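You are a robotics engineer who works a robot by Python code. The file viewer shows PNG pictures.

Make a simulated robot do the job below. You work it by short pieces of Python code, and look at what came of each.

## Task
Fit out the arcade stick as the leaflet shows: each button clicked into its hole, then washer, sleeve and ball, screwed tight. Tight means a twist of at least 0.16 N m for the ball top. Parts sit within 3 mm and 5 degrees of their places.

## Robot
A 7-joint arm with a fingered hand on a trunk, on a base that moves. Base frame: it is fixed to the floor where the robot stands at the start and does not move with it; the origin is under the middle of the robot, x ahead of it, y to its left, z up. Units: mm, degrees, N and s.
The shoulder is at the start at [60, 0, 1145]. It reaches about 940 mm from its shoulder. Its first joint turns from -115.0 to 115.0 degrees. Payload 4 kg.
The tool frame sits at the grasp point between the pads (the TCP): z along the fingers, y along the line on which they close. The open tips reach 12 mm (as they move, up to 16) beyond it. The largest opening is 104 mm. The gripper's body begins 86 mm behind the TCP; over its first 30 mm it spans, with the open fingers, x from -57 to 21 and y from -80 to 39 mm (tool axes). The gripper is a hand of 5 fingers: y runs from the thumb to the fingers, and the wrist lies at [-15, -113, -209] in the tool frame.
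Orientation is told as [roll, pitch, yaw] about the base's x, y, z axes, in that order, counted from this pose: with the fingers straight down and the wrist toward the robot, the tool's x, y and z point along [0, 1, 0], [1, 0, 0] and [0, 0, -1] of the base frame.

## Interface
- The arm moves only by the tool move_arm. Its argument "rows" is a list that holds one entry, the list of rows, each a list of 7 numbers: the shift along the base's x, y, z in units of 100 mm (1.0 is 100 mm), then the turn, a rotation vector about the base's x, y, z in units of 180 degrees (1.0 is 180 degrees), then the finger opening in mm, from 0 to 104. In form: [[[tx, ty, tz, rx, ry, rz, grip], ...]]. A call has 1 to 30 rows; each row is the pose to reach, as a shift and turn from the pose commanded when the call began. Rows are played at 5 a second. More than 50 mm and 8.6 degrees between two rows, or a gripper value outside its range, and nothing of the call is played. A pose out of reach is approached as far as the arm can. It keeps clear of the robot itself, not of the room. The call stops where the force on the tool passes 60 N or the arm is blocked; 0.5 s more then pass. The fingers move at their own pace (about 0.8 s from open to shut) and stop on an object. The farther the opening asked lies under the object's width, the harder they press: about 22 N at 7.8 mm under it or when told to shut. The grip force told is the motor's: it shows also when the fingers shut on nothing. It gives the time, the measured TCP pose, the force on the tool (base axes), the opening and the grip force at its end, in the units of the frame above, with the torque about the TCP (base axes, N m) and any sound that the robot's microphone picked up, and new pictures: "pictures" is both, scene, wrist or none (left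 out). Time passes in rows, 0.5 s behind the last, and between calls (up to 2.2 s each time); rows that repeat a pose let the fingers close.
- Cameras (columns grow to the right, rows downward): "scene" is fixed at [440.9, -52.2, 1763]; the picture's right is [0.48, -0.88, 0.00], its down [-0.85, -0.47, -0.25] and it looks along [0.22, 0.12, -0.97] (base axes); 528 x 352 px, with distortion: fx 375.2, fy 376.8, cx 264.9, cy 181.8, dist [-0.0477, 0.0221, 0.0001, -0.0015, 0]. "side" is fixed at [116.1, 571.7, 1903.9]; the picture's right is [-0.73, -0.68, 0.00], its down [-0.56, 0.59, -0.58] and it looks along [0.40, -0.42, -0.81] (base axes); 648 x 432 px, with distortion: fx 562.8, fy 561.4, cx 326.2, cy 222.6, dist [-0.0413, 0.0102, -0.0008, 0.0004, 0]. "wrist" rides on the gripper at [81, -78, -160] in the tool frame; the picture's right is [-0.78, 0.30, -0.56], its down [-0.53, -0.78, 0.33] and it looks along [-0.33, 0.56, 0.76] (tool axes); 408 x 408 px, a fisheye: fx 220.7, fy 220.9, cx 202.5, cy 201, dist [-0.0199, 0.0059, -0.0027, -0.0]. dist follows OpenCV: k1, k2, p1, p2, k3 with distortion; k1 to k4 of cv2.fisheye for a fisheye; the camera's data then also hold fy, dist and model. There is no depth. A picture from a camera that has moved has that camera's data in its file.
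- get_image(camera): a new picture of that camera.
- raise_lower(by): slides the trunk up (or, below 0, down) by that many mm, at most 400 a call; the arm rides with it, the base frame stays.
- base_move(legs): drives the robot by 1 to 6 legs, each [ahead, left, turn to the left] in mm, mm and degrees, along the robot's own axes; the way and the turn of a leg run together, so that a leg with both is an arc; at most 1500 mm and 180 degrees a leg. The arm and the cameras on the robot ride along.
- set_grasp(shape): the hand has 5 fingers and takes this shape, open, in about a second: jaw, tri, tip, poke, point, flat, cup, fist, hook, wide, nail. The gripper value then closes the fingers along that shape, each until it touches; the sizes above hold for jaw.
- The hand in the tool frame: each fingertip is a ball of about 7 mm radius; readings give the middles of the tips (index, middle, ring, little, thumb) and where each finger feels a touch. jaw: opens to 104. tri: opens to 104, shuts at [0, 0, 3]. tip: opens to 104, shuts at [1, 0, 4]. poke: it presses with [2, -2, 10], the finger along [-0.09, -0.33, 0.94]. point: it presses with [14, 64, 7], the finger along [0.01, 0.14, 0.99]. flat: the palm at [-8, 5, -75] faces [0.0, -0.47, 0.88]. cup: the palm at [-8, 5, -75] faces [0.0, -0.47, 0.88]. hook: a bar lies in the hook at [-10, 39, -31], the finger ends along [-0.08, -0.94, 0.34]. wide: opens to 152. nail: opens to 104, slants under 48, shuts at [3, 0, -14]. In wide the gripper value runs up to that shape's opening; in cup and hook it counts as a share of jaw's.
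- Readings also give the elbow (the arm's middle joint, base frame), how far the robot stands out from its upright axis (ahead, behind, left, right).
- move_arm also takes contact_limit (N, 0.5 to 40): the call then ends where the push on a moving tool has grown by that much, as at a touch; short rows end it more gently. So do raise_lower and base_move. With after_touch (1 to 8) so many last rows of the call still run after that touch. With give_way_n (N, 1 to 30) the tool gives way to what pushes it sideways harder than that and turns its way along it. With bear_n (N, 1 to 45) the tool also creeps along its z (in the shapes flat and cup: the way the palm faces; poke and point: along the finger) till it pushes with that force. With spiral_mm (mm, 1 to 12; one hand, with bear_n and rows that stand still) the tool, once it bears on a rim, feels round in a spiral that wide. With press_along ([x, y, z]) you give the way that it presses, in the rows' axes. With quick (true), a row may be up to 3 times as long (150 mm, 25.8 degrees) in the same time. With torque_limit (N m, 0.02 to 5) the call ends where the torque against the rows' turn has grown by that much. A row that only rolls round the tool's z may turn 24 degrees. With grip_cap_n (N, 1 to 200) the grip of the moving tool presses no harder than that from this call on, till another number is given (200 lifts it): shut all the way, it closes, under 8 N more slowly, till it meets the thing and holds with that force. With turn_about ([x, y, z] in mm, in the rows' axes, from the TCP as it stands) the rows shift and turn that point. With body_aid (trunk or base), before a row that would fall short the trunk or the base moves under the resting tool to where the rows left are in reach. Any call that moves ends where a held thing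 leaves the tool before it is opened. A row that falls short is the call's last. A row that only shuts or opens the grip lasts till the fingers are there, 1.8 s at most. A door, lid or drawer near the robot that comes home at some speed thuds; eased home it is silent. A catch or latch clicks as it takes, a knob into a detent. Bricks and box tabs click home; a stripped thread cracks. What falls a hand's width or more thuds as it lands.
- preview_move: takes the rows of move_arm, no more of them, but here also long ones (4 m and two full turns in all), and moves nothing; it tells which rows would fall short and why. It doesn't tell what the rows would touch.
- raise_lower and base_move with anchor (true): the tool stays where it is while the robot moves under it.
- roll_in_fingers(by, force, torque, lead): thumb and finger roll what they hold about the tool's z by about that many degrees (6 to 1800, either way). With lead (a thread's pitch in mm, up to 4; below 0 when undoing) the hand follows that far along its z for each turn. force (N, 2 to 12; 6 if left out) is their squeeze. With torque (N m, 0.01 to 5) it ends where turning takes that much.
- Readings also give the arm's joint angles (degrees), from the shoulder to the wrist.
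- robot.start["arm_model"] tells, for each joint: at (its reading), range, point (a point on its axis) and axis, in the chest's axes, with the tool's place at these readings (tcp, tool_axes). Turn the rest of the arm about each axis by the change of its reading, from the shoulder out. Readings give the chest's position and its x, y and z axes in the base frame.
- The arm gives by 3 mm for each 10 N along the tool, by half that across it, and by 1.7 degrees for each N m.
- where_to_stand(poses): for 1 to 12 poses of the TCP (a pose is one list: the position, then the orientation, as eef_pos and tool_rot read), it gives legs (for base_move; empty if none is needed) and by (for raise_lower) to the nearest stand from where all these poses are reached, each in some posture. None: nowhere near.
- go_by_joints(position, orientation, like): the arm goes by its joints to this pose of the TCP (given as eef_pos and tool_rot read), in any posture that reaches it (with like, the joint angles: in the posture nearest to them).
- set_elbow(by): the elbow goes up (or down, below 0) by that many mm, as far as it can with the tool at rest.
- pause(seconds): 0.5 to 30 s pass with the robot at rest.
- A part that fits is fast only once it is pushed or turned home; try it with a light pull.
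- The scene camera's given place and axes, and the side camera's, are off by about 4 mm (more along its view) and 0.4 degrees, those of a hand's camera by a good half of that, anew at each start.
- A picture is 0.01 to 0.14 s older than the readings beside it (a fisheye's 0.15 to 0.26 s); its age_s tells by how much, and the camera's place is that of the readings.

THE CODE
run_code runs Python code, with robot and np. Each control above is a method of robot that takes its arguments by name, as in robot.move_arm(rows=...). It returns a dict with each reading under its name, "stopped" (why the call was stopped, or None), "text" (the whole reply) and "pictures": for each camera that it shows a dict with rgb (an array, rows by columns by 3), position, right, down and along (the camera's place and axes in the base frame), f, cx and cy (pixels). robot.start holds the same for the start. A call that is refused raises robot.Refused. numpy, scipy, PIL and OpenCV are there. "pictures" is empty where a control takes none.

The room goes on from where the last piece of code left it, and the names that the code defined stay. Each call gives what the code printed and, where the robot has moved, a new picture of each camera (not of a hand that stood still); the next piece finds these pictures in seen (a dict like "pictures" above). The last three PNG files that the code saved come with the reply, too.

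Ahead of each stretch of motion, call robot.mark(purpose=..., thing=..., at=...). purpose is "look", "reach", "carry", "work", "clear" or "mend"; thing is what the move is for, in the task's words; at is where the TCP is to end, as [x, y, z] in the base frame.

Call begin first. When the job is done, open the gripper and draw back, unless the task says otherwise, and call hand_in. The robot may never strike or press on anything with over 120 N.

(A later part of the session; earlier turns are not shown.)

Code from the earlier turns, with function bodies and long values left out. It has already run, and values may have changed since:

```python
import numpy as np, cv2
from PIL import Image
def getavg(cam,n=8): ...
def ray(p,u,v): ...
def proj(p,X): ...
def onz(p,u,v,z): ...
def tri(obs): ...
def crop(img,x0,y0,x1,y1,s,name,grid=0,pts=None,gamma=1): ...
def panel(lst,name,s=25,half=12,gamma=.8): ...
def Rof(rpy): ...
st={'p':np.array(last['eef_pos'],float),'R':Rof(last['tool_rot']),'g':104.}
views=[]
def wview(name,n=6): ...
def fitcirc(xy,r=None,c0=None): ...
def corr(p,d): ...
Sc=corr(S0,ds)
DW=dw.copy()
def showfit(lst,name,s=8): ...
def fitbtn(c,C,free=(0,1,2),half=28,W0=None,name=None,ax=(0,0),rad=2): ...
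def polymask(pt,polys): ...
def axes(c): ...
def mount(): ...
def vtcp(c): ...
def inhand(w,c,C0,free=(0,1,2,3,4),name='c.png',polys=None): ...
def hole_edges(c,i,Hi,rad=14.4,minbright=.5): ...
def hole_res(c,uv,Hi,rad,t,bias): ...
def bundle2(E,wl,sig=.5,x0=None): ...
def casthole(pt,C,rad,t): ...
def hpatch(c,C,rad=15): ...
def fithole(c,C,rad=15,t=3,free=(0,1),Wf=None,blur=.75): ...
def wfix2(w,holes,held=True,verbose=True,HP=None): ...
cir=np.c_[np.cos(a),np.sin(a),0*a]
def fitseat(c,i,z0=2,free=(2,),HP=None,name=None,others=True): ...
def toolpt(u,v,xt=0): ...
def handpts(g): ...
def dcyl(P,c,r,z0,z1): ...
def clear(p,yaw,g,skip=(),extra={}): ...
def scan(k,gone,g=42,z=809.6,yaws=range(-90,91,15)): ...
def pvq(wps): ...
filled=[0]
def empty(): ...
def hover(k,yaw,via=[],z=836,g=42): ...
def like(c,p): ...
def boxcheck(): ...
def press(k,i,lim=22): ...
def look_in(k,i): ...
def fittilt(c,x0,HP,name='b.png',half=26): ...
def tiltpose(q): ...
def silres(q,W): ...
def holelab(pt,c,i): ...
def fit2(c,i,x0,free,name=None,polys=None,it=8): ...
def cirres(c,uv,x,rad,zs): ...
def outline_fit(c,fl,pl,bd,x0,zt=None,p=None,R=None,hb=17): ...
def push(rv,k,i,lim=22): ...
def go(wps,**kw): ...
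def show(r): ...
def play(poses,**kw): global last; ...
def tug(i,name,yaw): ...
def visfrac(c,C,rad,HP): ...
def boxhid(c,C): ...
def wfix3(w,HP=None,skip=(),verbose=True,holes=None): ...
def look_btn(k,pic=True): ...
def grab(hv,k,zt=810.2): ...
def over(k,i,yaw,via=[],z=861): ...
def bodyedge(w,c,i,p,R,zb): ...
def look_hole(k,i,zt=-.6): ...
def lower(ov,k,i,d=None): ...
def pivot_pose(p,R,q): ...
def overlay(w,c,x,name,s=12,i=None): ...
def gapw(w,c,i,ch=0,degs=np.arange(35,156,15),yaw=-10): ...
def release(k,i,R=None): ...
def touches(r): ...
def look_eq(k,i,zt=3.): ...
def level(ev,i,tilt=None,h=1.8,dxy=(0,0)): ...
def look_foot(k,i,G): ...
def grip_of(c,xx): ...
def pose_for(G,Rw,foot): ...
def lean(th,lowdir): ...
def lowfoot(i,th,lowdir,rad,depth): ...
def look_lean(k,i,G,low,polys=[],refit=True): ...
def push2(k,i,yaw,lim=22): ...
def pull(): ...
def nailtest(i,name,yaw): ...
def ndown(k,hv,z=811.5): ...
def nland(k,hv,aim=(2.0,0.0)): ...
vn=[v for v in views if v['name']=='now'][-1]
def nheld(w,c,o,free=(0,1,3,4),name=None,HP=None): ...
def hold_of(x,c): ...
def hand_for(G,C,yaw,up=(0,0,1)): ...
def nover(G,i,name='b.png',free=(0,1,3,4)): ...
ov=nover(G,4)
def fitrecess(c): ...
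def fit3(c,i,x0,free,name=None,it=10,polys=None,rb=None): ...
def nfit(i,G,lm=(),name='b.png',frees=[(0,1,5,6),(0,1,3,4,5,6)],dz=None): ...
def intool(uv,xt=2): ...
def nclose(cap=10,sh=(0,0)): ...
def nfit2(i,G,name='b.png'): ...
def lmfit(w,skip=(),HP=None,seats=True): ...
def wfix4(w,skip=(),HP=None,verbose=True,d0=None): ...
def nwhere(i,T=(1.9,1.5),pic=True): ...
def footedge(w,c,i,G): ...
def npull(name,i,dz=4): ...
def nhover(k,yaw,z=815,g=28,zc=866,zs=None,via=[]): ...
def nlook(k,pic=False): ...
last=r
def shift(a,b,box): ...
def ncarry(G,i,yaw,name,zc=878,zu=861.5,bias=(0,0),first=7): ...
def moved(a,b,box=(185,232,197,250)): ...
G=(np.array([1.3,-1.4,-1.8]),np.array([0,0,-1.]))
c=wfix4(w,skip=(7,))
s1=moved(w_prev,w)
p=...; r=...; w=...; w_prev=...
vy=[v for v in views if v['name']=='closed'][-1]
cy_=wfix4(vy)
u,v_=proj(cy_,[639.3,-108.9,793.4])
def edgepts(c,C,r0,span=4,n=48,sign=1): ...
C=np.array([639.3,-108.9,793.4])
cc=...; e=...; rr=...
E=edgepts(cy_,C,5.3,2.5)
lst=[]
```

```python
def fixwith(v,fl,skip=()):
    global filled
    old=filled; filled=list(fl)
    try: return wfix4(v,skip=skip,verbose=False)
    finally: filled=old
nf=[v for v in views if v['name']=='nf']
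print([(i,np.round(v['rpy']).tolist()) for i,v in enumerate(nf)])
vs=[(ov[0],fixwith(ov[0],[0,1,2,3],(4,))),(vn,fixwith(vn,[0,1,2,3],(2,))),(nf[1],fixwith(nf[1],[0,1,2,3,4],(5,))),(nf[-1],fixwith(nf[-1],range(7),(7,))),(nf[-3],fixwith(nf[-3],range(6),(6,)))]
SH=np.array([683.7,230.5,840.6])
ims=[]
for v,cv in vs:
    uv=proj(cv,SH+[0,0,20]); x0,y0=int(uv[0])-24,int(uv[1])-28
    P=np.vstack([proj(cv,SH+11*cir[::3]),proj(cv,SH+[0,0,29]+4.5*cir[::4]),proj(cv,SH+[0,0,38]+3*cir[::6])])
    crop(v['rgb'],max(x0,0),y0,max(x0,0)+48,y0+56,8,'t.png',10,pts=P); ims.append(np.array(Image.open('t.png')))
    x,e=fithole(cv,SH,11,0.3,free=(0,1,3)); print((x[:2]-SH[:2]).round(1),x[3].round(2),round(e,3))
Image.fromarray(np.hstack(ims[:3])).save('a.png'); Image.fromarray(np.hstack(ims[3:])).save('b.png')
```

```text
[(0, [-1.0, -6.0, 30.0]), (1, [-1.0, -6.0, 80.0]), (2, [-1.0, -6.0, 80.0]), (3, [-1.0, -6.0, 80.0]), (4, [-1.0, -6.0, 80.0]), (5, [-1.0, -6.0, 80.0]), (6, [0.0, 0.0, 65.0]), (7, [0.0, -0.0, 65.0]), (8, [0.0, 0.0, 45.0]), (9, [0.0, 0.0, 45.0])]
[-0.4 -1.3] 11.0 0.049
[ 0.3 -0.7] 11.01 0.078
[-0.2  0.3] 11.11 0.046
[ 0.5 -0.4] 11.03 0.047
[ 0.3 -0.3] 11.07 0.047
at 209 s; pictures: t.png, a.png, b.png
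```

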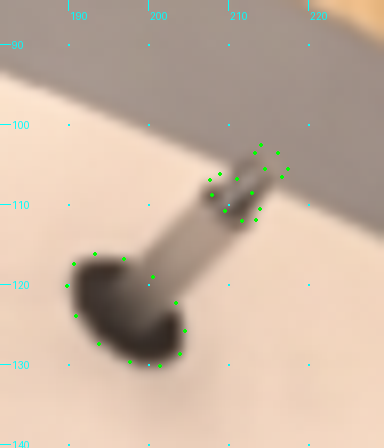

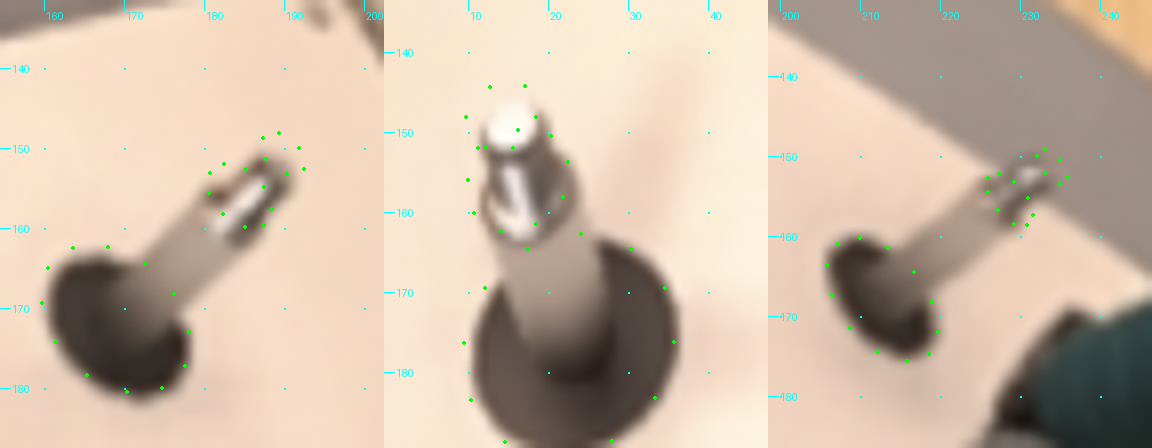

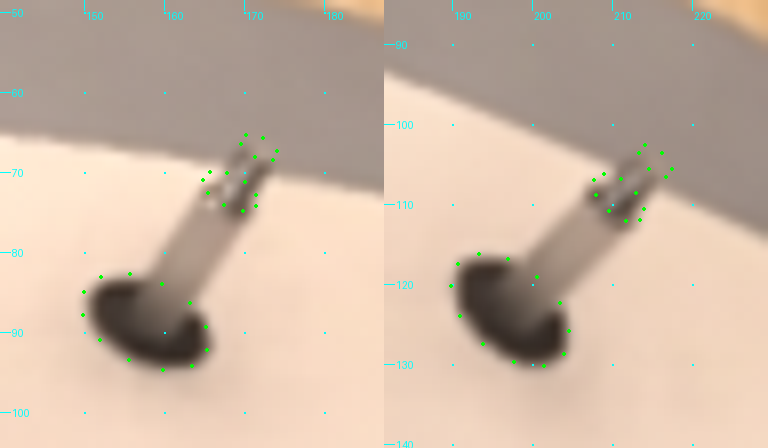

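```python
top=tri([(cv,*uv) for (v,cv),uv in zip(vs,[(188.2,153.3),(15.5,149),(231.6,152.3),(170.3,68.5),(213.3,106)])]); print(top)
sho=tri([(cv,*uv) for (v,cv),uv in zip(vs,[(183.2,158),(17.2,158.5),(227.6,155.5),(167.5,73),(209.8,109.8)])]); print(sho)
WP=np.array([639.7,-110.3,793.4])
s=like(Sc,getavg('scene')); print(proj(s,WP))
robot.mark(purpose='reach',thing='washer',at=[641,-112,787])
p=st['p']; R=Rof([0,0,45]); t=WP-2.0*R[:,0]-[.3,1.2,0]
wps=[([p[0],p[1],862],None,28),([t[0],t[1],855],R,47),([t[0],t[1],795],None,47)]
if pvq(wps): r=go(wps,smooth=.7,pre=[28])
print(last['fingertips'])
w=wview('washer'); crop(w['rgb'],150,180,270,320,7,'w.png',10,gamma=.7)
```

```text
(array([683.40049857, 230.44911386, 875.64687731]), [0.7562887539624936, 1.37045812709777, 0.66484687772784, 0.35895455362667683, 0.49745976217956733])
(array([682.45829746, 229.44543725, 868.90242666]), [0.7199137240492568, 0.5526358713867346, 0.41547913051710533, 0.2685501197337405, 0.08010916568544366])
[319.95142987 219.57194937]
preview: every row is in reach
pos [640.9, -113.0, 795.2] rot [0.2, -0.2, 44.8] F [0.3, 0.1, 0.8] M [-0.01, 0.02, 0.03] open 46.3 gf 0.0 t 212.6 q [-1.2, 78.4, -52.7, 99.2, 107.5, 81.5, -146.5]
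   cmd [ 640.8 -112.9  795. ] [ 0.  0. 45.]
[[1.1, 30.0, -13.8], [-8.0, -4.2, -48.8], [-25.6, -7.3, -55.8], [-35.8, -7.8, -62.3], [1.4, -31.2, -14.9]]
at 213 s; pictures: scene, wrist, side, w.png
```

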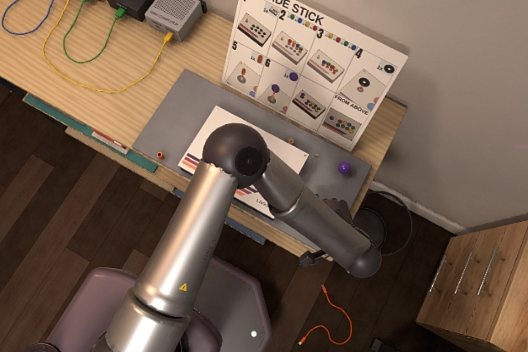

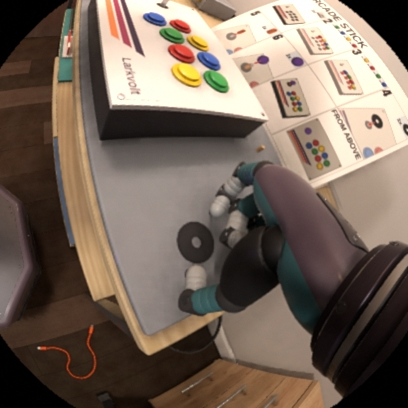

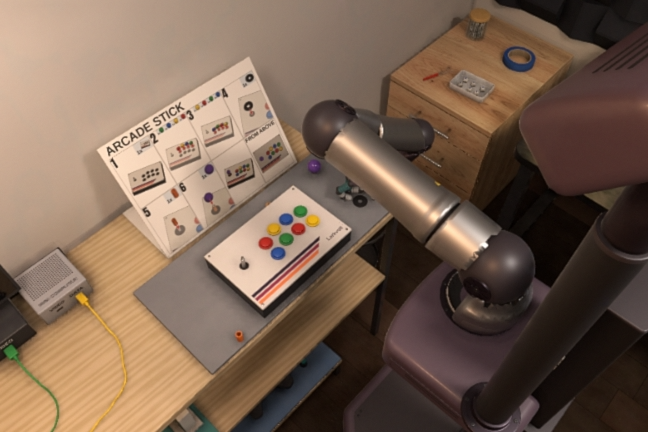

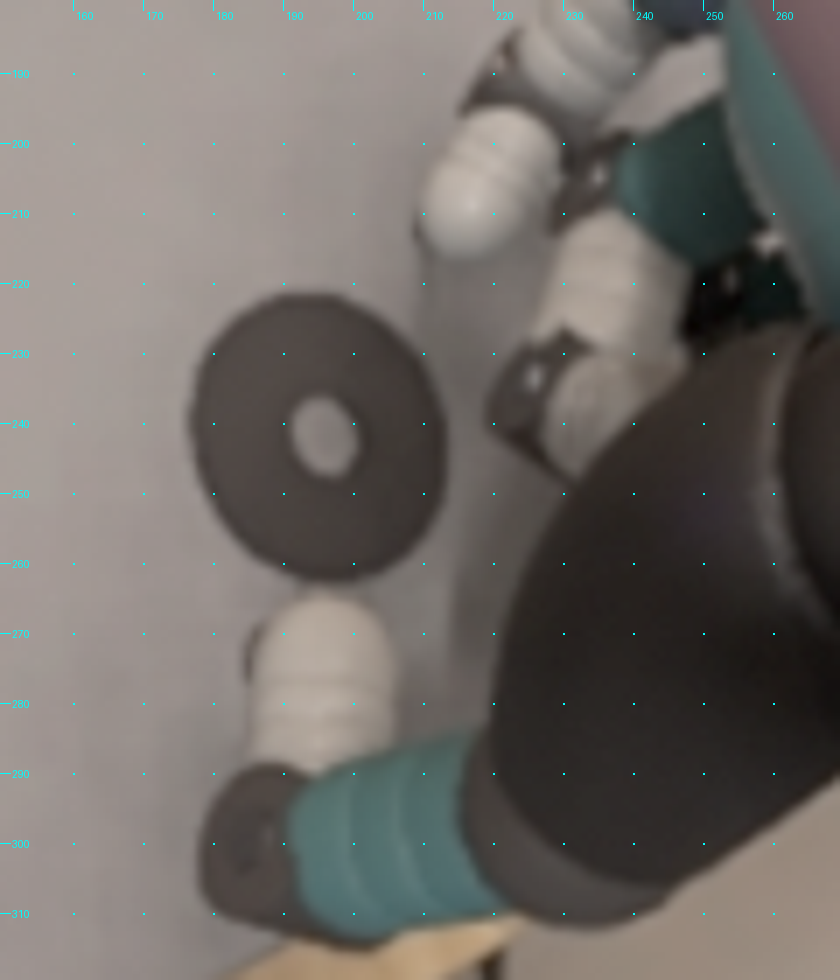

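```python
def washer_at(w,z=793.4,C0=None,c=None):
    c=c or corr(w,DW); p,R=vtcp(c); C=onz(c,195,242,z) if C0 is None else np.array(C0,float)
    for it in range(3):
        E=edgepts(c,C,19.1,2.5); cc,rr,e=fitcirc(E[:,:2]); C[:2]=cc
    Ci=C.copy(); E=edgepts(c,Ci,4.8,2.2); ci,ri,ei=fitcirc(E[:,:2])
    print('washer',C.round(1),'r',round(rr,2),round(e,2),'inner',ci.round(1),round(ri,2),'vtcp',p.round(1),'eef',w['tcp'],'cmd',st['p'].round(1),'in tool',(R.T@(C-p)).round(2))
    return C,p,R
C,p,R=washer_at(w)
d=C-R@np.array([1.8,-.5,0])-p; d[2]=0; print(d)
if np.linalg.norm(d)<4:
    t=st['p']+d*.8
    r=go([(t+[0,0,-3],None,None),(t+[0,0,-14],None,None)],step=3,ease=False,smooth=0,contact_limit=2.5)
    w=wview('washer'); C,p,R=washer_at(w,C0=C); crop(w['rgb'],165,190,245,290,8,'w.png',10,gamma=.7)
```

```text
washer [ 636.4 -111.5  793.4] r 18.95 0.14 inner [ 636.3 -111.4] 4.39 vtcp [ 639.6 -113.   794.8] eef [ 640.9 -113.   795.2] cmd [ 640.8 -112.9  795. ] in tool [ 3.28 -1.22  1.41]
[-1.55443999  0.54724707  0.        ]
pos [638.0, -113.7, 786.0] rot [0.1, 0.0, 44.9] F [-0.3, 0.6, 0.3] M [-0.01, 0.01, 0.06] open 46.3 gf 0.1 t 214.2 q [-0.7, 79.2, -51.8, 99.0, 108.1, 80.9, -147.3]
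   > stopped in row 5: the force on the tool changed by as much as was asked; the commanded pose now lies on the row's line, as far along as the tool got
   cmd [ 638.  -113.7  786. ] [ 0.1  0.  44.9]
washer [ 639.4 -112.9  793.4] r 19.46 0.2 inner [ 639.5 -112.9] 4.45 vtcp [ 637.6 -114.4  787.1] eef [ 638.  -113.7  786. ] cmd [ 638.  -113.7  786. ] in tool [-0.21  2.36 -6.28]
at 214 s; pictures: scene, wrist, side, w.png
```

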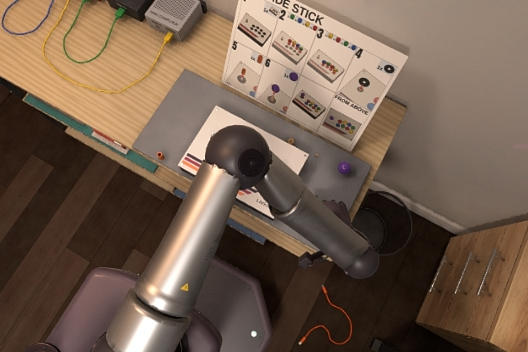

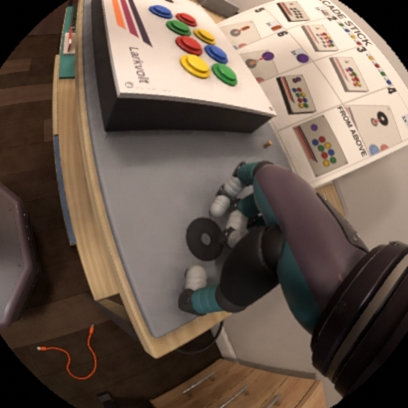

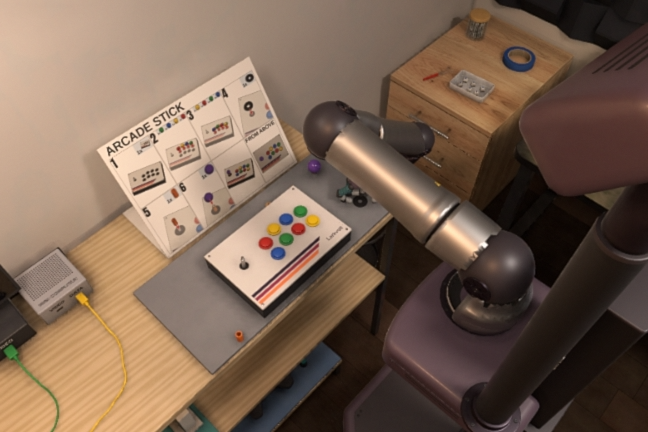

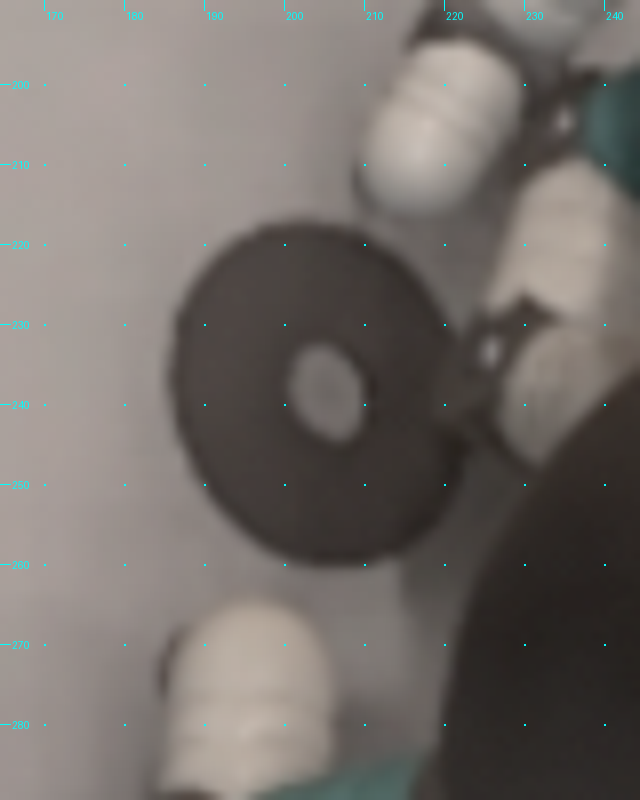

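```python
p,R=st['p'],st['R']; q=p+R@np.array([-1.1,1.5,0])
r=play([((p+q)/2,R,47),(q,R,47),(q,R,47),(q,R,47)]+[(q,R,10)]*2,bear_n=3,grip_cap_n=5); show(r); print(r['fingertips'])
w_prev=w; w=wview('washer'); crop(w['rgb'],165,190,245,290,8,'w.png',10,gamma=.7)
```

```text
pos [640.2, -113.4, 786.0] rot [0.1, 0.0, 44.9] F [0.1, -0.9, 2.7] M [-0.02, 0.03, 0.0] open 29.9 gf 4.9 t 216.0 q [-0.7, 79.2, -51.6, 98.6, 108.2, 80.6, -147.0]
   > mean force: [-0.81, -0.12, 3.22]
   > touch: [[-1.0, 16.4, -8.7], -, -, -, [-1.9, -20.6, -7.2]]
[[2.2, 19.7, -13.9], [-8.2, -4.0, -50.5], [-24.7, -7.0, -59.0], [-36.1, -7.4, -65.7], [1.3, -25.2, -15.3]]
at 216 s; pictures: scene, wrist, side, w.png
```

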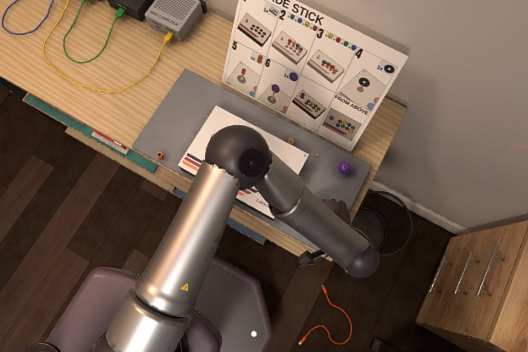

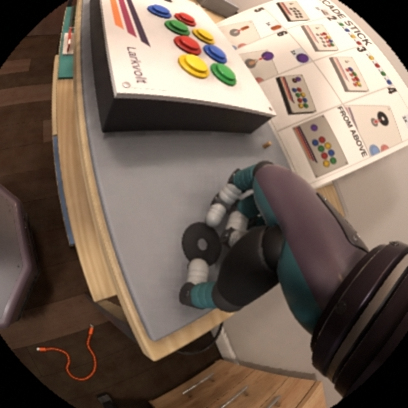

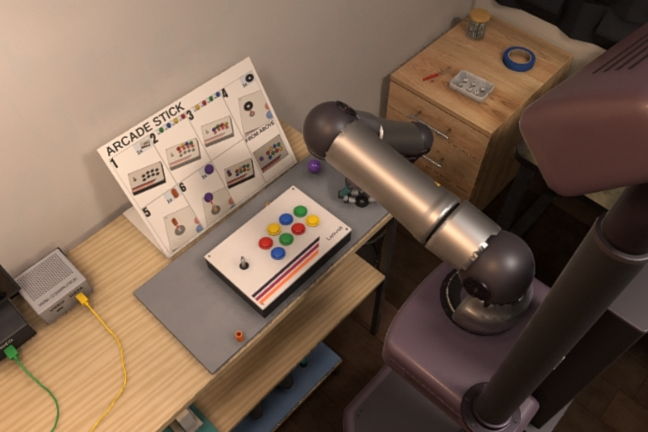

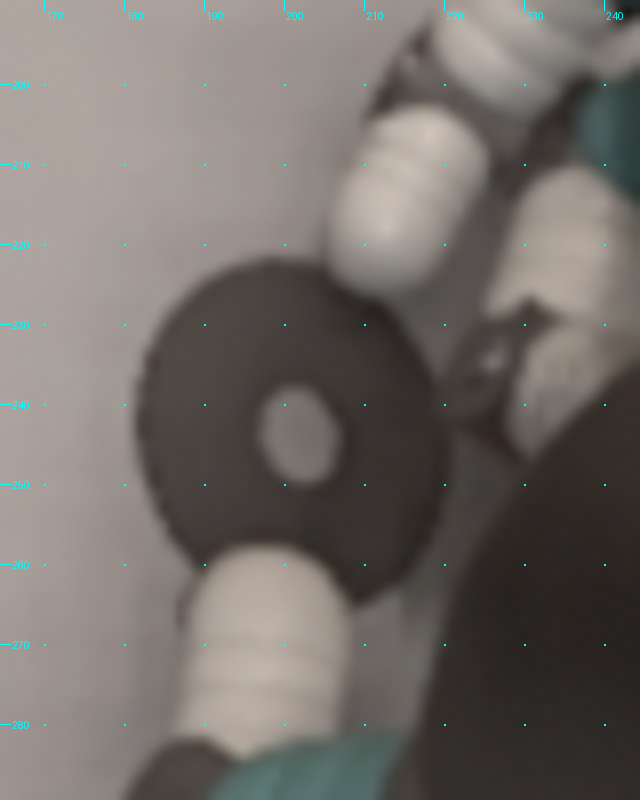

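```python
robot.mark(purpose='carry',thing='washer',at=[686,231,850])
p=st['p']; r=go([(p+[0,0,16],None,None)],step=8,ease=False); print(r['fingertips'])
w_prev=w; w=wview('washer'); panel([(w_prev,203,243),(w,203,243)],'p.png',s=10,half=32,gamma=.7)
```

```text
pos [642.0, -114.0, 800.1] rot [0.1, -0.1, 44.9] F [-0.7, 0.2, -0.2] M [0.01, -0.05, 0.02] open 28.4 gf 4.8 t 216.9 q [-1.1, 77.3, -52.6, 99.5, 106.7, 81.0, -146.2]
   > touch: [[-2.5, 15.8, -8.2], -, -, -, [-1.9, -19.2, -6.6]]
   cmd [ 640.2 -113.4  802. ] [ 0.1  0.  44.9]
[[2.4, 21.1, -13.7], [-8.3, -3.5, -57.0], [-24.5, -5.9, -62.5], [-37.2, -6.3, -69.1], [1.6, -23.7, -14.4]]
at 217 s; pictures: scene, wrist, side, p.png
```

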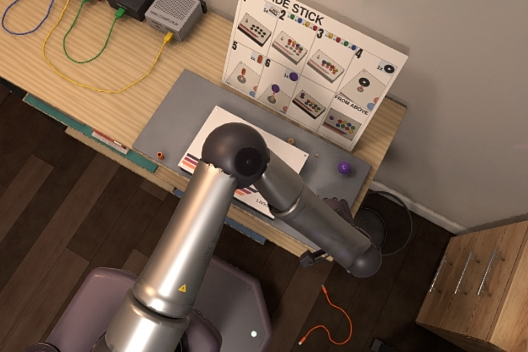

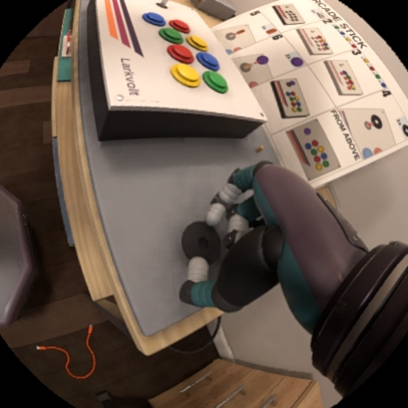

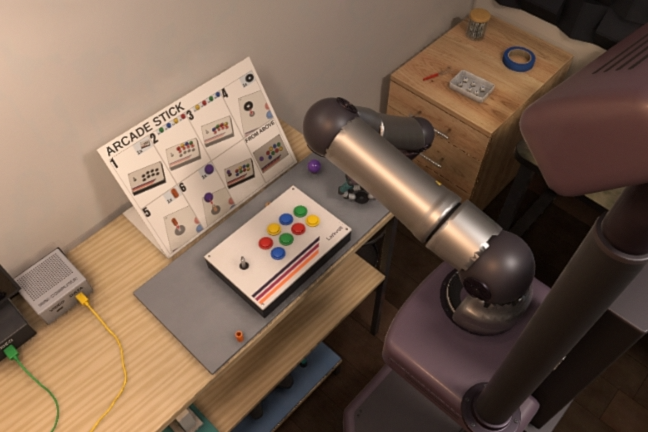

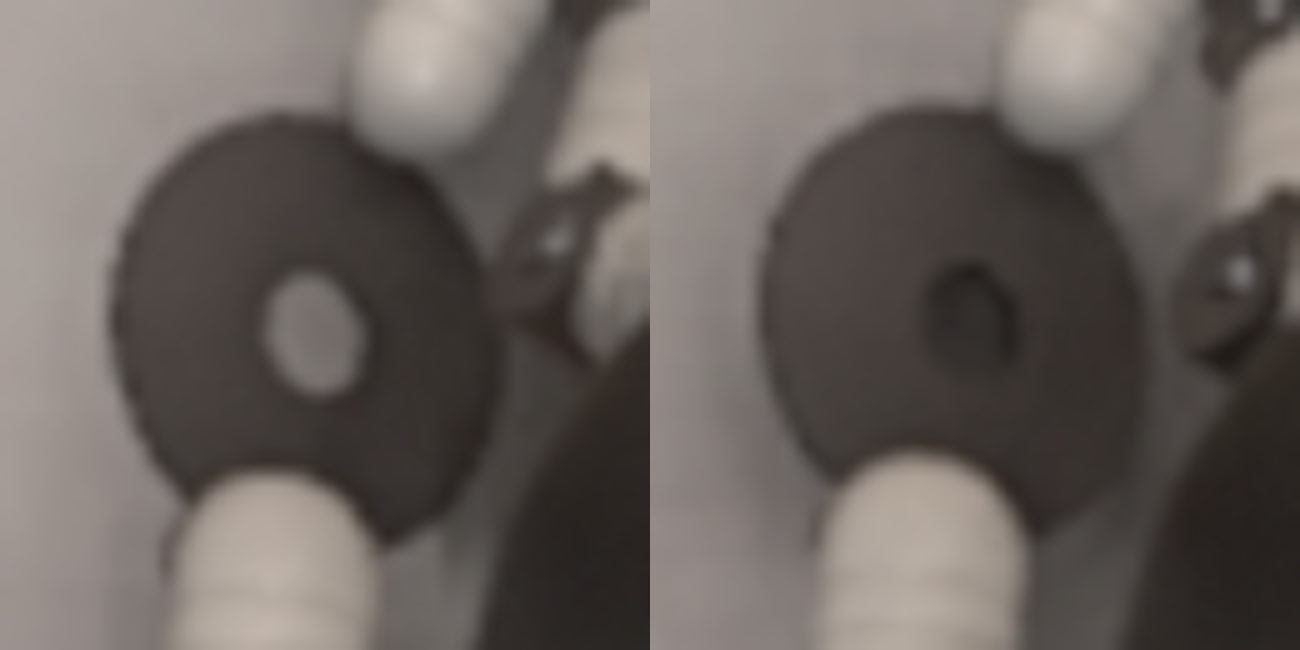

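```python
c=corr(w,DW); p,R=vtcp(c)
def washer_tool(w,zt=-7.6,uv0=(202.4,242.6),angs=None):
    from scipy.ndimage import map_coordinates
    c=corr(w,DW); p,R=vtcp(c); L=(c['rgbf'].mean(2)/255)**2.2
    d=R.T@ray(c,*uv0); o=R.T@(c['position']-p); C=o+d*(zt-o[2])/d[2]
    for it in range(3):
        out=[]
        for a in np.radians(np.r_[np.arange(-52,66,6)] if angs is None else angs):
            rs=np.linspace(19.3-2.5,19.3+2.5,61); P=C+np.c_[rs*np.cos(a),rs*np.sin(a),0*rs]; uv=proj(c,p+P@R.T)
            pr=map_coordinates(L,[uv[:,1],uv[:,0]],order=3); lo,hi=pr[:6].mean(),pr[-6:].mean()
            f=np.clip((pr-lo)/(hi-lo),0,1); rr=rs[-1]-np.trapezoid(f,rs); out.append(C[:2]+rr*np.array([np.cos(a),np.sin(a)]))
        cc,rr,e=fitcirc(np.array(out),r=19.05,c0=C); C[:2]=cc
    return C,e
# the near rim seen is the washer's lower edge
for v in (w_prev,w): print(washer_tool(v,-6.5))
oW=washer_tool(w,-6.5)[0]
SH=np.array([683.7,230.1,840.6])
Rt=Rof([0,0,45]); t=SH+[0,0,40.5]-Rt@oW-[-.3,1.8,0]; p=st['p']
wps=[([p[0],p[1],868],None,None),([(p[0]+t[0])/2,(p[1]+t[1])/2,884],Rt,None),([t[0],t[1],886],Rt,None),(t,None,None)]
if pvq(wps): r=go(wps,step=34,smooth=.6); print(r['fingertips'])
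w=wview('wover'); crop(w['rgb'],150,205,240,285,10,'w.png',10,gamma=.7)
```

```text
(array([ 1.87099051, -4.16649883, -6.5       ]), 0.10809964260810467)
(array([ 2.36698049, -3.52423671, -6.5       ]), 0.16309542954265233)
preview: every row is in reach
pos [688.3, 229.9, 873.8] rot [0.1, 0.0, 44.9] F [-0.2, -0.7, 0.3] M [-0.01, -0.02, -0.01] open 28.4 gf 4.3 t 220.1 q [-50.3, 59.3, -49.4, 110.6, 115.9, 52.6, -117.1]
   > touch: [[-2.6, 15.7, -7.8], -, -, -, [-0.9, -18.5, -7.0]]
   cmd [688.2 229.1 874.6] [ 0.  0. 45.]
[[2.4, 21.1, -13.7], [-8.3, -3.5, -57.0], [-24.5, -5.9, -62.5], [-37.2, -6.3, -69.1], [1.6, -23.7, -14.4]]
at 220 s; pictures: scene, wrist, side, w.png
```

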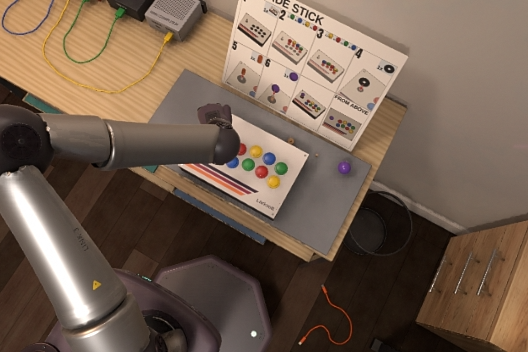

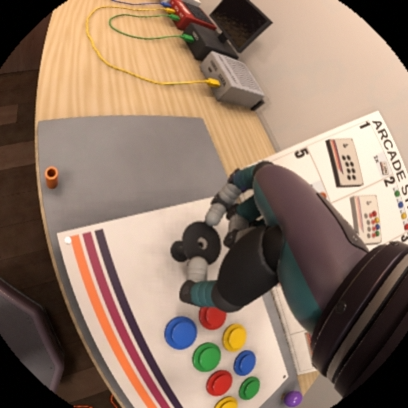

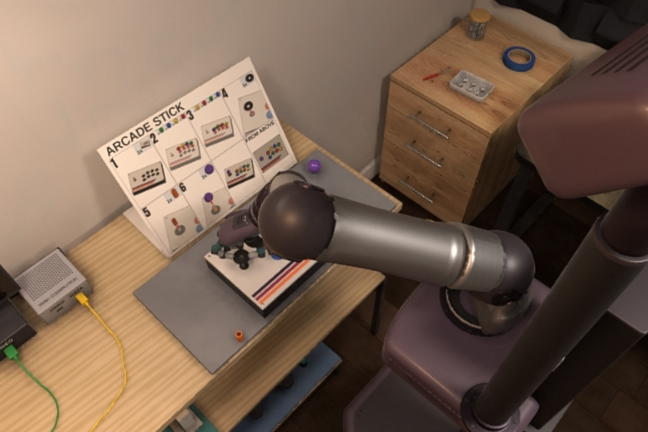

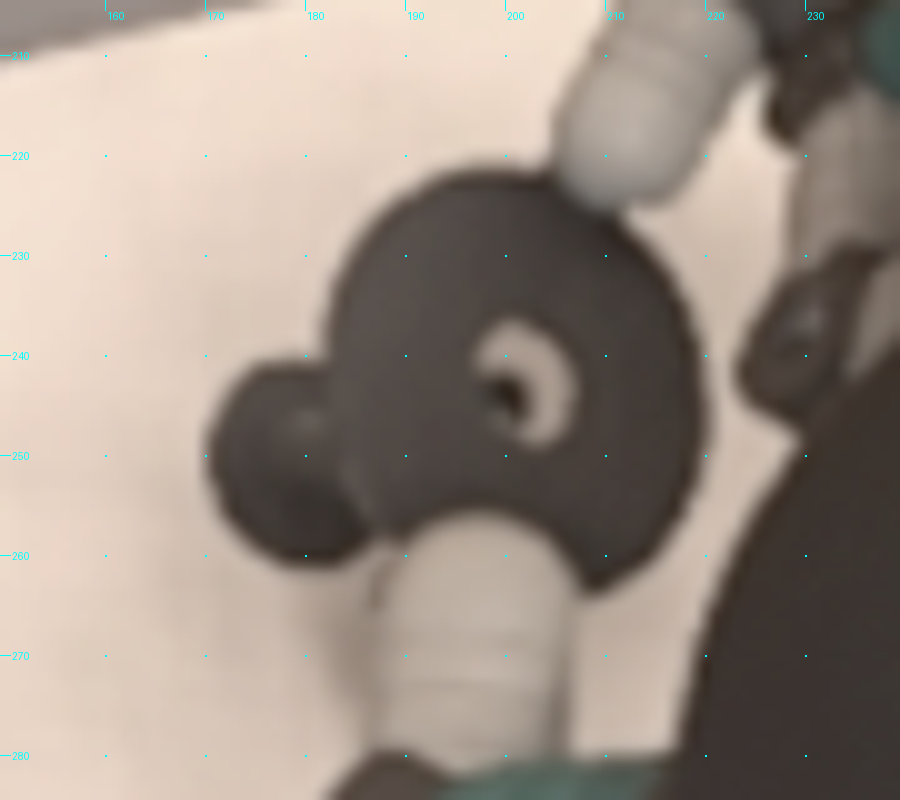

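```python
from scipy.ndimage import map_coordinates
def arcfit(c,C,r0,angs,span=2.5,r=None,Rm=np.eye(3)):
    L=(c['rgbf'].mean(2)/255)**2.2; C=np.array(C,float)
    for it in range(3):
        out=[]
        for a in np.radians(angs):
            rs=np.linspace(r0-span,r0+span,61); uv=proj(c,C+np.c_[rs*np.cos(a),rs*np.sin(a),0*rs])
            pr=map_coordinates(L,[uv[:,1],uv[:,0]],order=3); lo,hi=pr[:6].mean(),pr[-6:].mean()
            f=np.clip((pr-lo)/(hi-lo),0,1); rr=rs[-1]-np.trapezoid(f,rs); out.append(C[:2]+rr*np.array([np.cos(a),np.sin(a)]))
        cc,rr,e=fitcirc(np.array(out),r=r,c0=C); C[:2]=cc
    return C,round(rr,2),round(e,2)
def wlook(w,zt=-7.5):
    c=wfix4(w); p,R=vtcp(c); print('vtcp',p.round(1),'raw',vtcp(corr(w,DW))[0].round(1),'eef',w['tcp'],'cmd',st['p'].round(1))
    C0=p+R@np.array([1.9,-3,zt])
    near=arcfit(c,C0-[0,0,.8],19.05,np.arange(85,150,5),r=19.05); far=arcfit(c,C0+[0,0,.8],19.05,np.arange(-80,20,5),r=19.05)
    both=arcfit(c,C0,19.3,np.r_[np.arange(85,150,5),np.arange(-80,20,5)])
    rec=arcfit(c,SH,11,np.arange(110,255,8),r=11.05)
    print('near',near,'\nfar',far,'\nboth',both,'\nrecess',rec); print('washer - shaft',(both[0]-SH).round(2),'in tool',(R.T@(both[0]-p)).round(1))
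    P=np.vstack([proj(c,both[0]+19.3*cir[::2]),proj(c,both[0]+4.9*cir[::3]),proj(c,SH+11*cir[::2]),proj(c,SH+[0,0,35.5]+3*cir[::4])])
    crop(w['rgb'],165,215,230,270,14,'a.png',10,gamma=.7,pts=P)
    return c,both[0],rec[0]
c,Wc,Rc=wlook(w); print('tip seen at',onz(c,199.3,243.6,876.0).round(1))
```

```text
fix [('s2', [0.1, -0.2]), ('s3', [0.0, -0.2]), ('s1', [-0.2, 0.1]), ('s4', [-0.0, -0.0]), ('s5', [0.0, -0.0]), ('s6', [0.1, -0.1])] [-0.2  1.9 -0.1] [ 0.01 -0.01  0.01]
vtcp [688.2 231.8 872.2] raw [688.4 229.8 872.4] eef [688.3 229.9 873.8] cmd [688.2 229.1 874.6]
near (array([684.34498856, 230.85665083, 878.91122594]), 19.05, 0.06) 
far (array([684.45072248, 230.98728684, 880.51122594]), 19.05, 0.08) 
both (array([684.70705908, 230.89207235, 879.71122594]), 19.32, 0.2) 
recess (array([684.29322935, 230.05461226, 840.6       ]), 11.05, 0.07)
washer - shaft [ 1.01  0.79 39.11] in tool [ 1.9 -3.1 -7.5]
tip seen at [684. 231. 876.]
at 220 s; pictures: a.png
```

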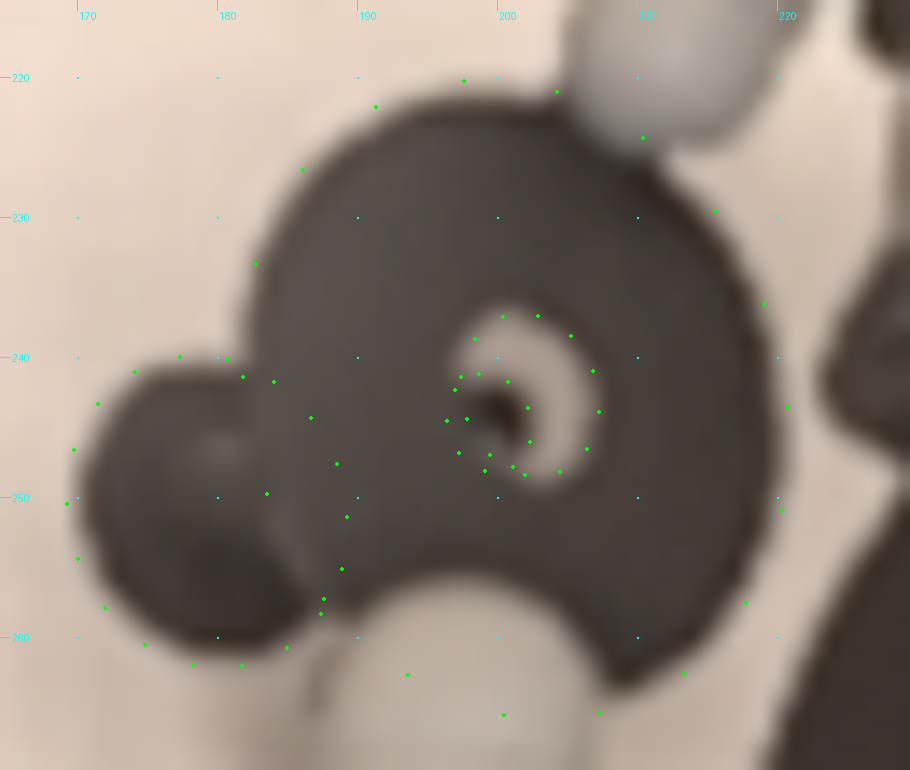

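```python
p=st['p']; r=go([(p+[-.3,-.6,-2.5],None,None),(p+[-.3,-.6,-8.5],None,None)],step=3,ease=False,smooth=0,contact_limit=1.5)
w_prev=w; w=wview('wover'); c,Wc,Rc=wlook(w); crop(w['rgb'],180,225,225,262,18,'b.png',10,gamma=.7)
```

```text
pos [687.2, 231.1, 865.2] rot [0.1, -0.1, 44.9] F [-0.6, 0.3, -0.4] M [0.04, 0.04, 0.01] open 28.4 gf 5.2 t 221.1 q [-49.8, 60.3, -48.7, 110.3, 117.2, 52.7, -118.1]
   > touch: [[-1.8, 16.2, -8.0], -, -, -, [-2.0, -19.6, -7.5]]
   cmd [687.9 228.5 866.1] [ 0.  0. 45.]
fix [('s2', [0.1, -0.1]), ('s3', [0.2, -0.2]), ('s1', [-0.2, 0.1]), ('s4', [0.0, 0.1]), ('s5', [0.0, 0.0]), ('s6', [0.0, -0.2])] [-0.5  0.1 -0.1] [ 0.01 -0.01  0.01]
vtcp [688.1 232.5 865.4] raw [688.6 232.4 865.5] eef [687.2 231.1 865.2] cmd [687.9 228.5 866.1]
near (array([684.26530202, 231.6065507 , 872.10984275]), 19.05, 0.07) 
far (array([684.37732072, 231.66543655, 873.70984275]), 19.05, 0.1) 
both (array([684.59014826, 231.58841028, 872.90984275]), 19.36, 0.17) 
recess (array([684.31374391, 230.15942809, 840.6       ]), 11.05, 0.06)
washer - shaft [ 0.89  1.49 32.31] in tool [ 1.9 -3.2 -7.5]
at 221 s; pictures: scene, wrist, side, a.png, b.png
```

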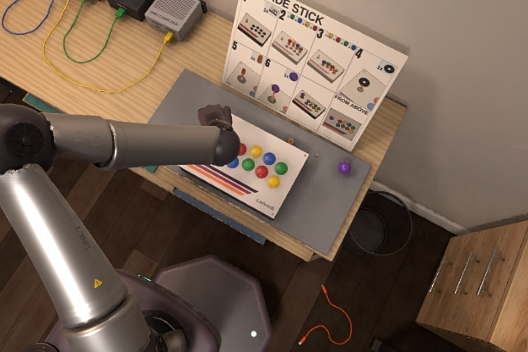

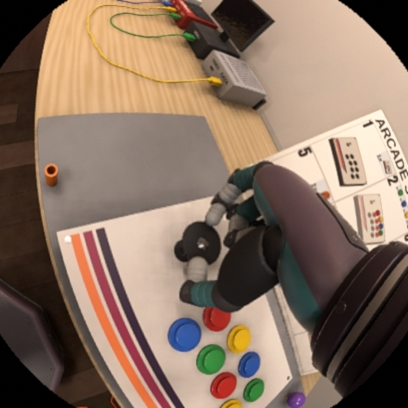

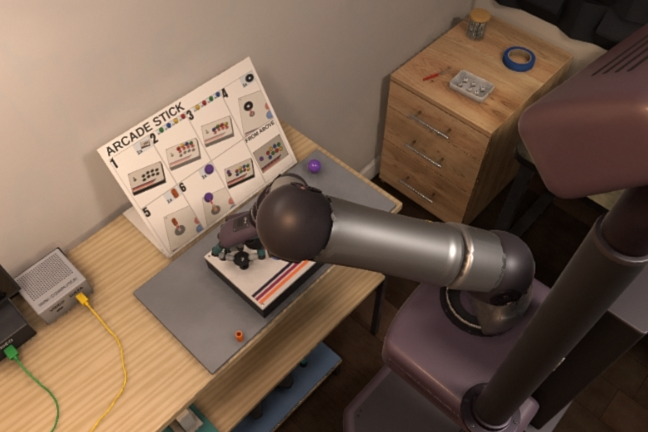

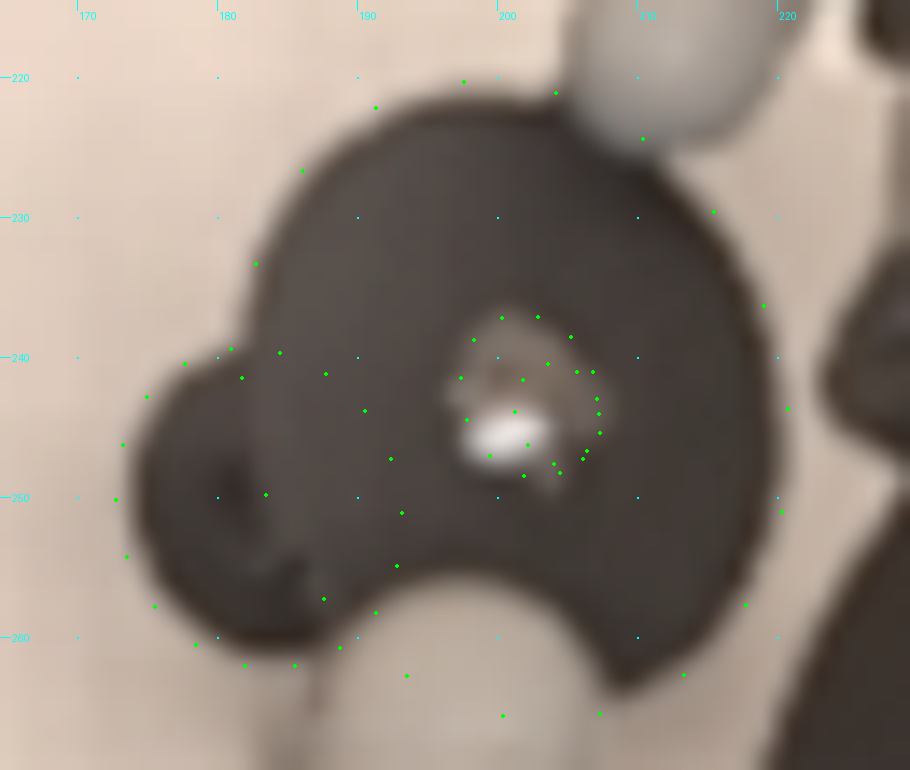

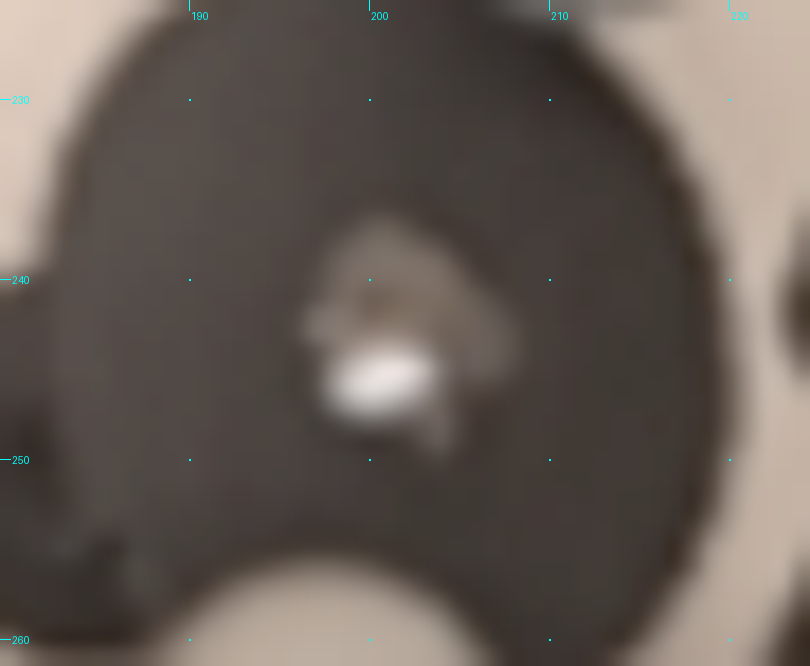

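```python
p=st['p']; r=go([(p+[0,-1.3,-2.0],None,None)],n=2,ease=False,smooth=0,contact_limit=1.5)
w_prev=w; w=wview('wover'); c,Wc,Rc=wlook(w); print('off',(Wc-Rc).round(2))
```

```text
pos [688.3, 228.7, 863.1] rot [0.2, -0.1, 44.8] F [-0.1, -1.0, 0.1] M [0.01, -0.01, -0.04] open 28.4 gf 5.1 t 221.9 q [-49.6, 60.6, -48.6, 110.4, 117.6, 52.9, -118.5]
   > touch: [[-2.1, 15.9, -8.8], -, -, -, [-2.3, -19.2, -6.2]]
   cmd [687.9 227.2 864.1] [ 0.  0. 45.]
fix [('s2', [-0.1, -0.0]), ('s3', [0.1, -0.1]), ('s1', [-0.2, 0.1]), ('s4', [-0.1, -0.0]), ('s5', [-0.0, -0.1]), ('s6', [0.1, -0.1])] [ 1.9  2.  -0. ] [0.02 0.01 0.01]
vtcp [687.9 231.2 862.2] raw [686.  229.2 862.2] eef [688.3 228.7 863.1] cmd [687.9 227.2 864.1]
near (array([684.0162318 , 230.30577487, 868.88738917]), 19.05, 0.06) 
far (array([684.16535132, 230.34504918, 870.48738917]), 19.05, 0.08) 
both (array([684.37150673, 230.28488213, 869.68738917]), 19.38, 0.17) 
recess (array([683.92575458, 229.79231364, 840.6       ]), 11.05, 0.12)
washer - shaft [ 0.67  0.18 29.09] in tool [ 1.9 -3.2 -7.5]
off [ 0.45  0.49 29.09]
at 222 s; pictures: scene, wrist, side, a.png
```

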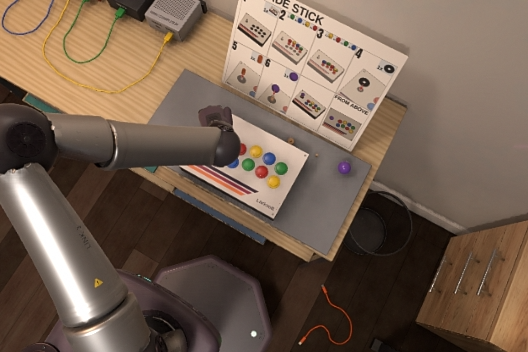

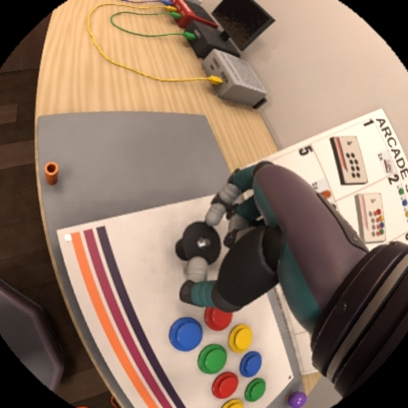

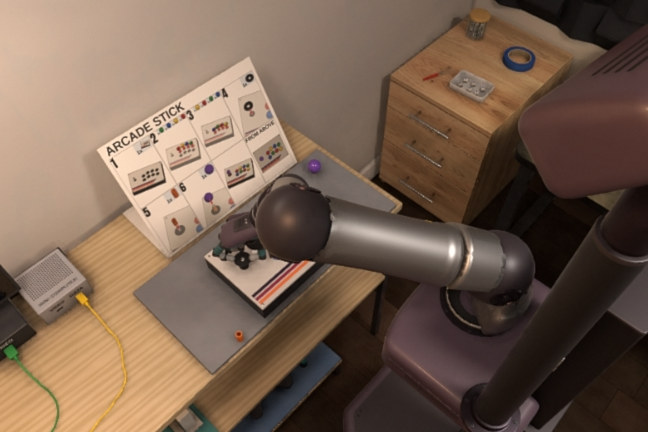

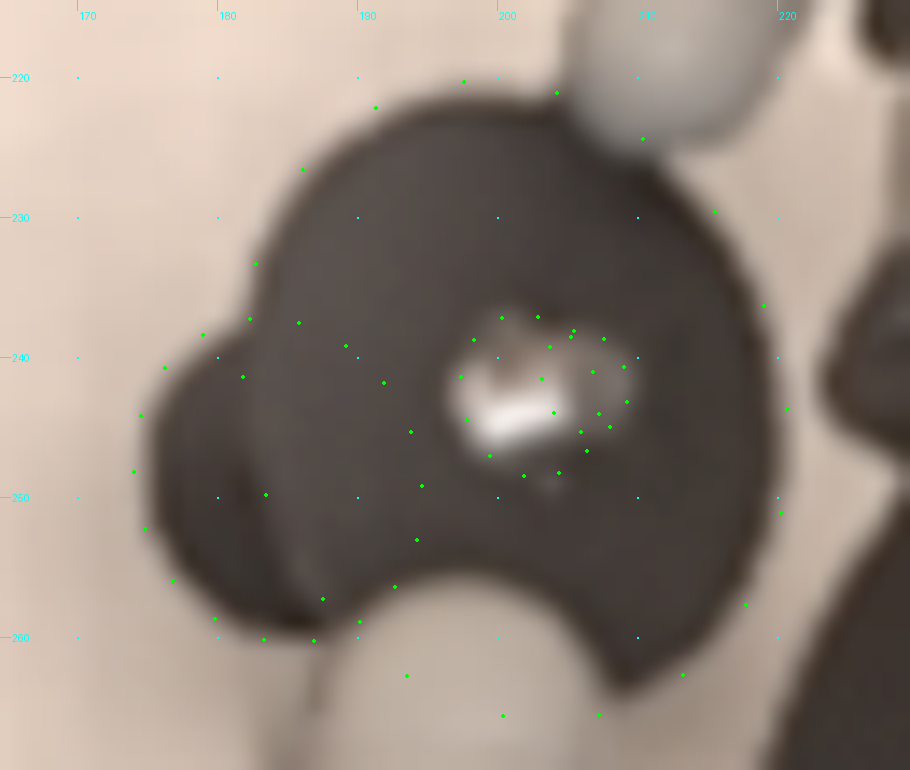

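```python
p=st['p']; r=go([(p+[0,0,-18],None,None)],step=3,ease=False,smooth=0,contact_limit=2.5)
w_prev=w; w=wview('wover'); c=wfix4(w); print(vtcp(c)[0].round(1)); panel([(w_prev,203,243),(w,203,243)],'p.png',s=9,half=35,gamma=.7)
```

```text
pos [687.8, 229.3, 844.6] rot [0.1, -0.2, 44.9] F [0.1, 0.7, -0.2] M [0.0, -0.01, 0.01] open 28.4 gf 5.4 t 223.5 q [-48.6, 63.2, -47.0, 109.5, 120.3, 53.0, -120.4]
   > touch: [[-1.5, 16.5, -8.2], -, -, -, [-2.3, -18.5, -7.0]]
   cmd [687.9 227.2 846.1] [ 0.  0. 45.]
fix [('s2', [0.0, -0.1]), ('s1', [-0.1, 0.1]), ('s4', [-0.0, -0.0]), ('s5', [-0.0, -0.0]), ('s6', [0.1, -0.1])] [ 0.6  1.  -0. ] [0.01 0.   0.  ]
[688.2 231.2 844.4]
at 223 s; pictures: scene, wrist, side, p.png
```

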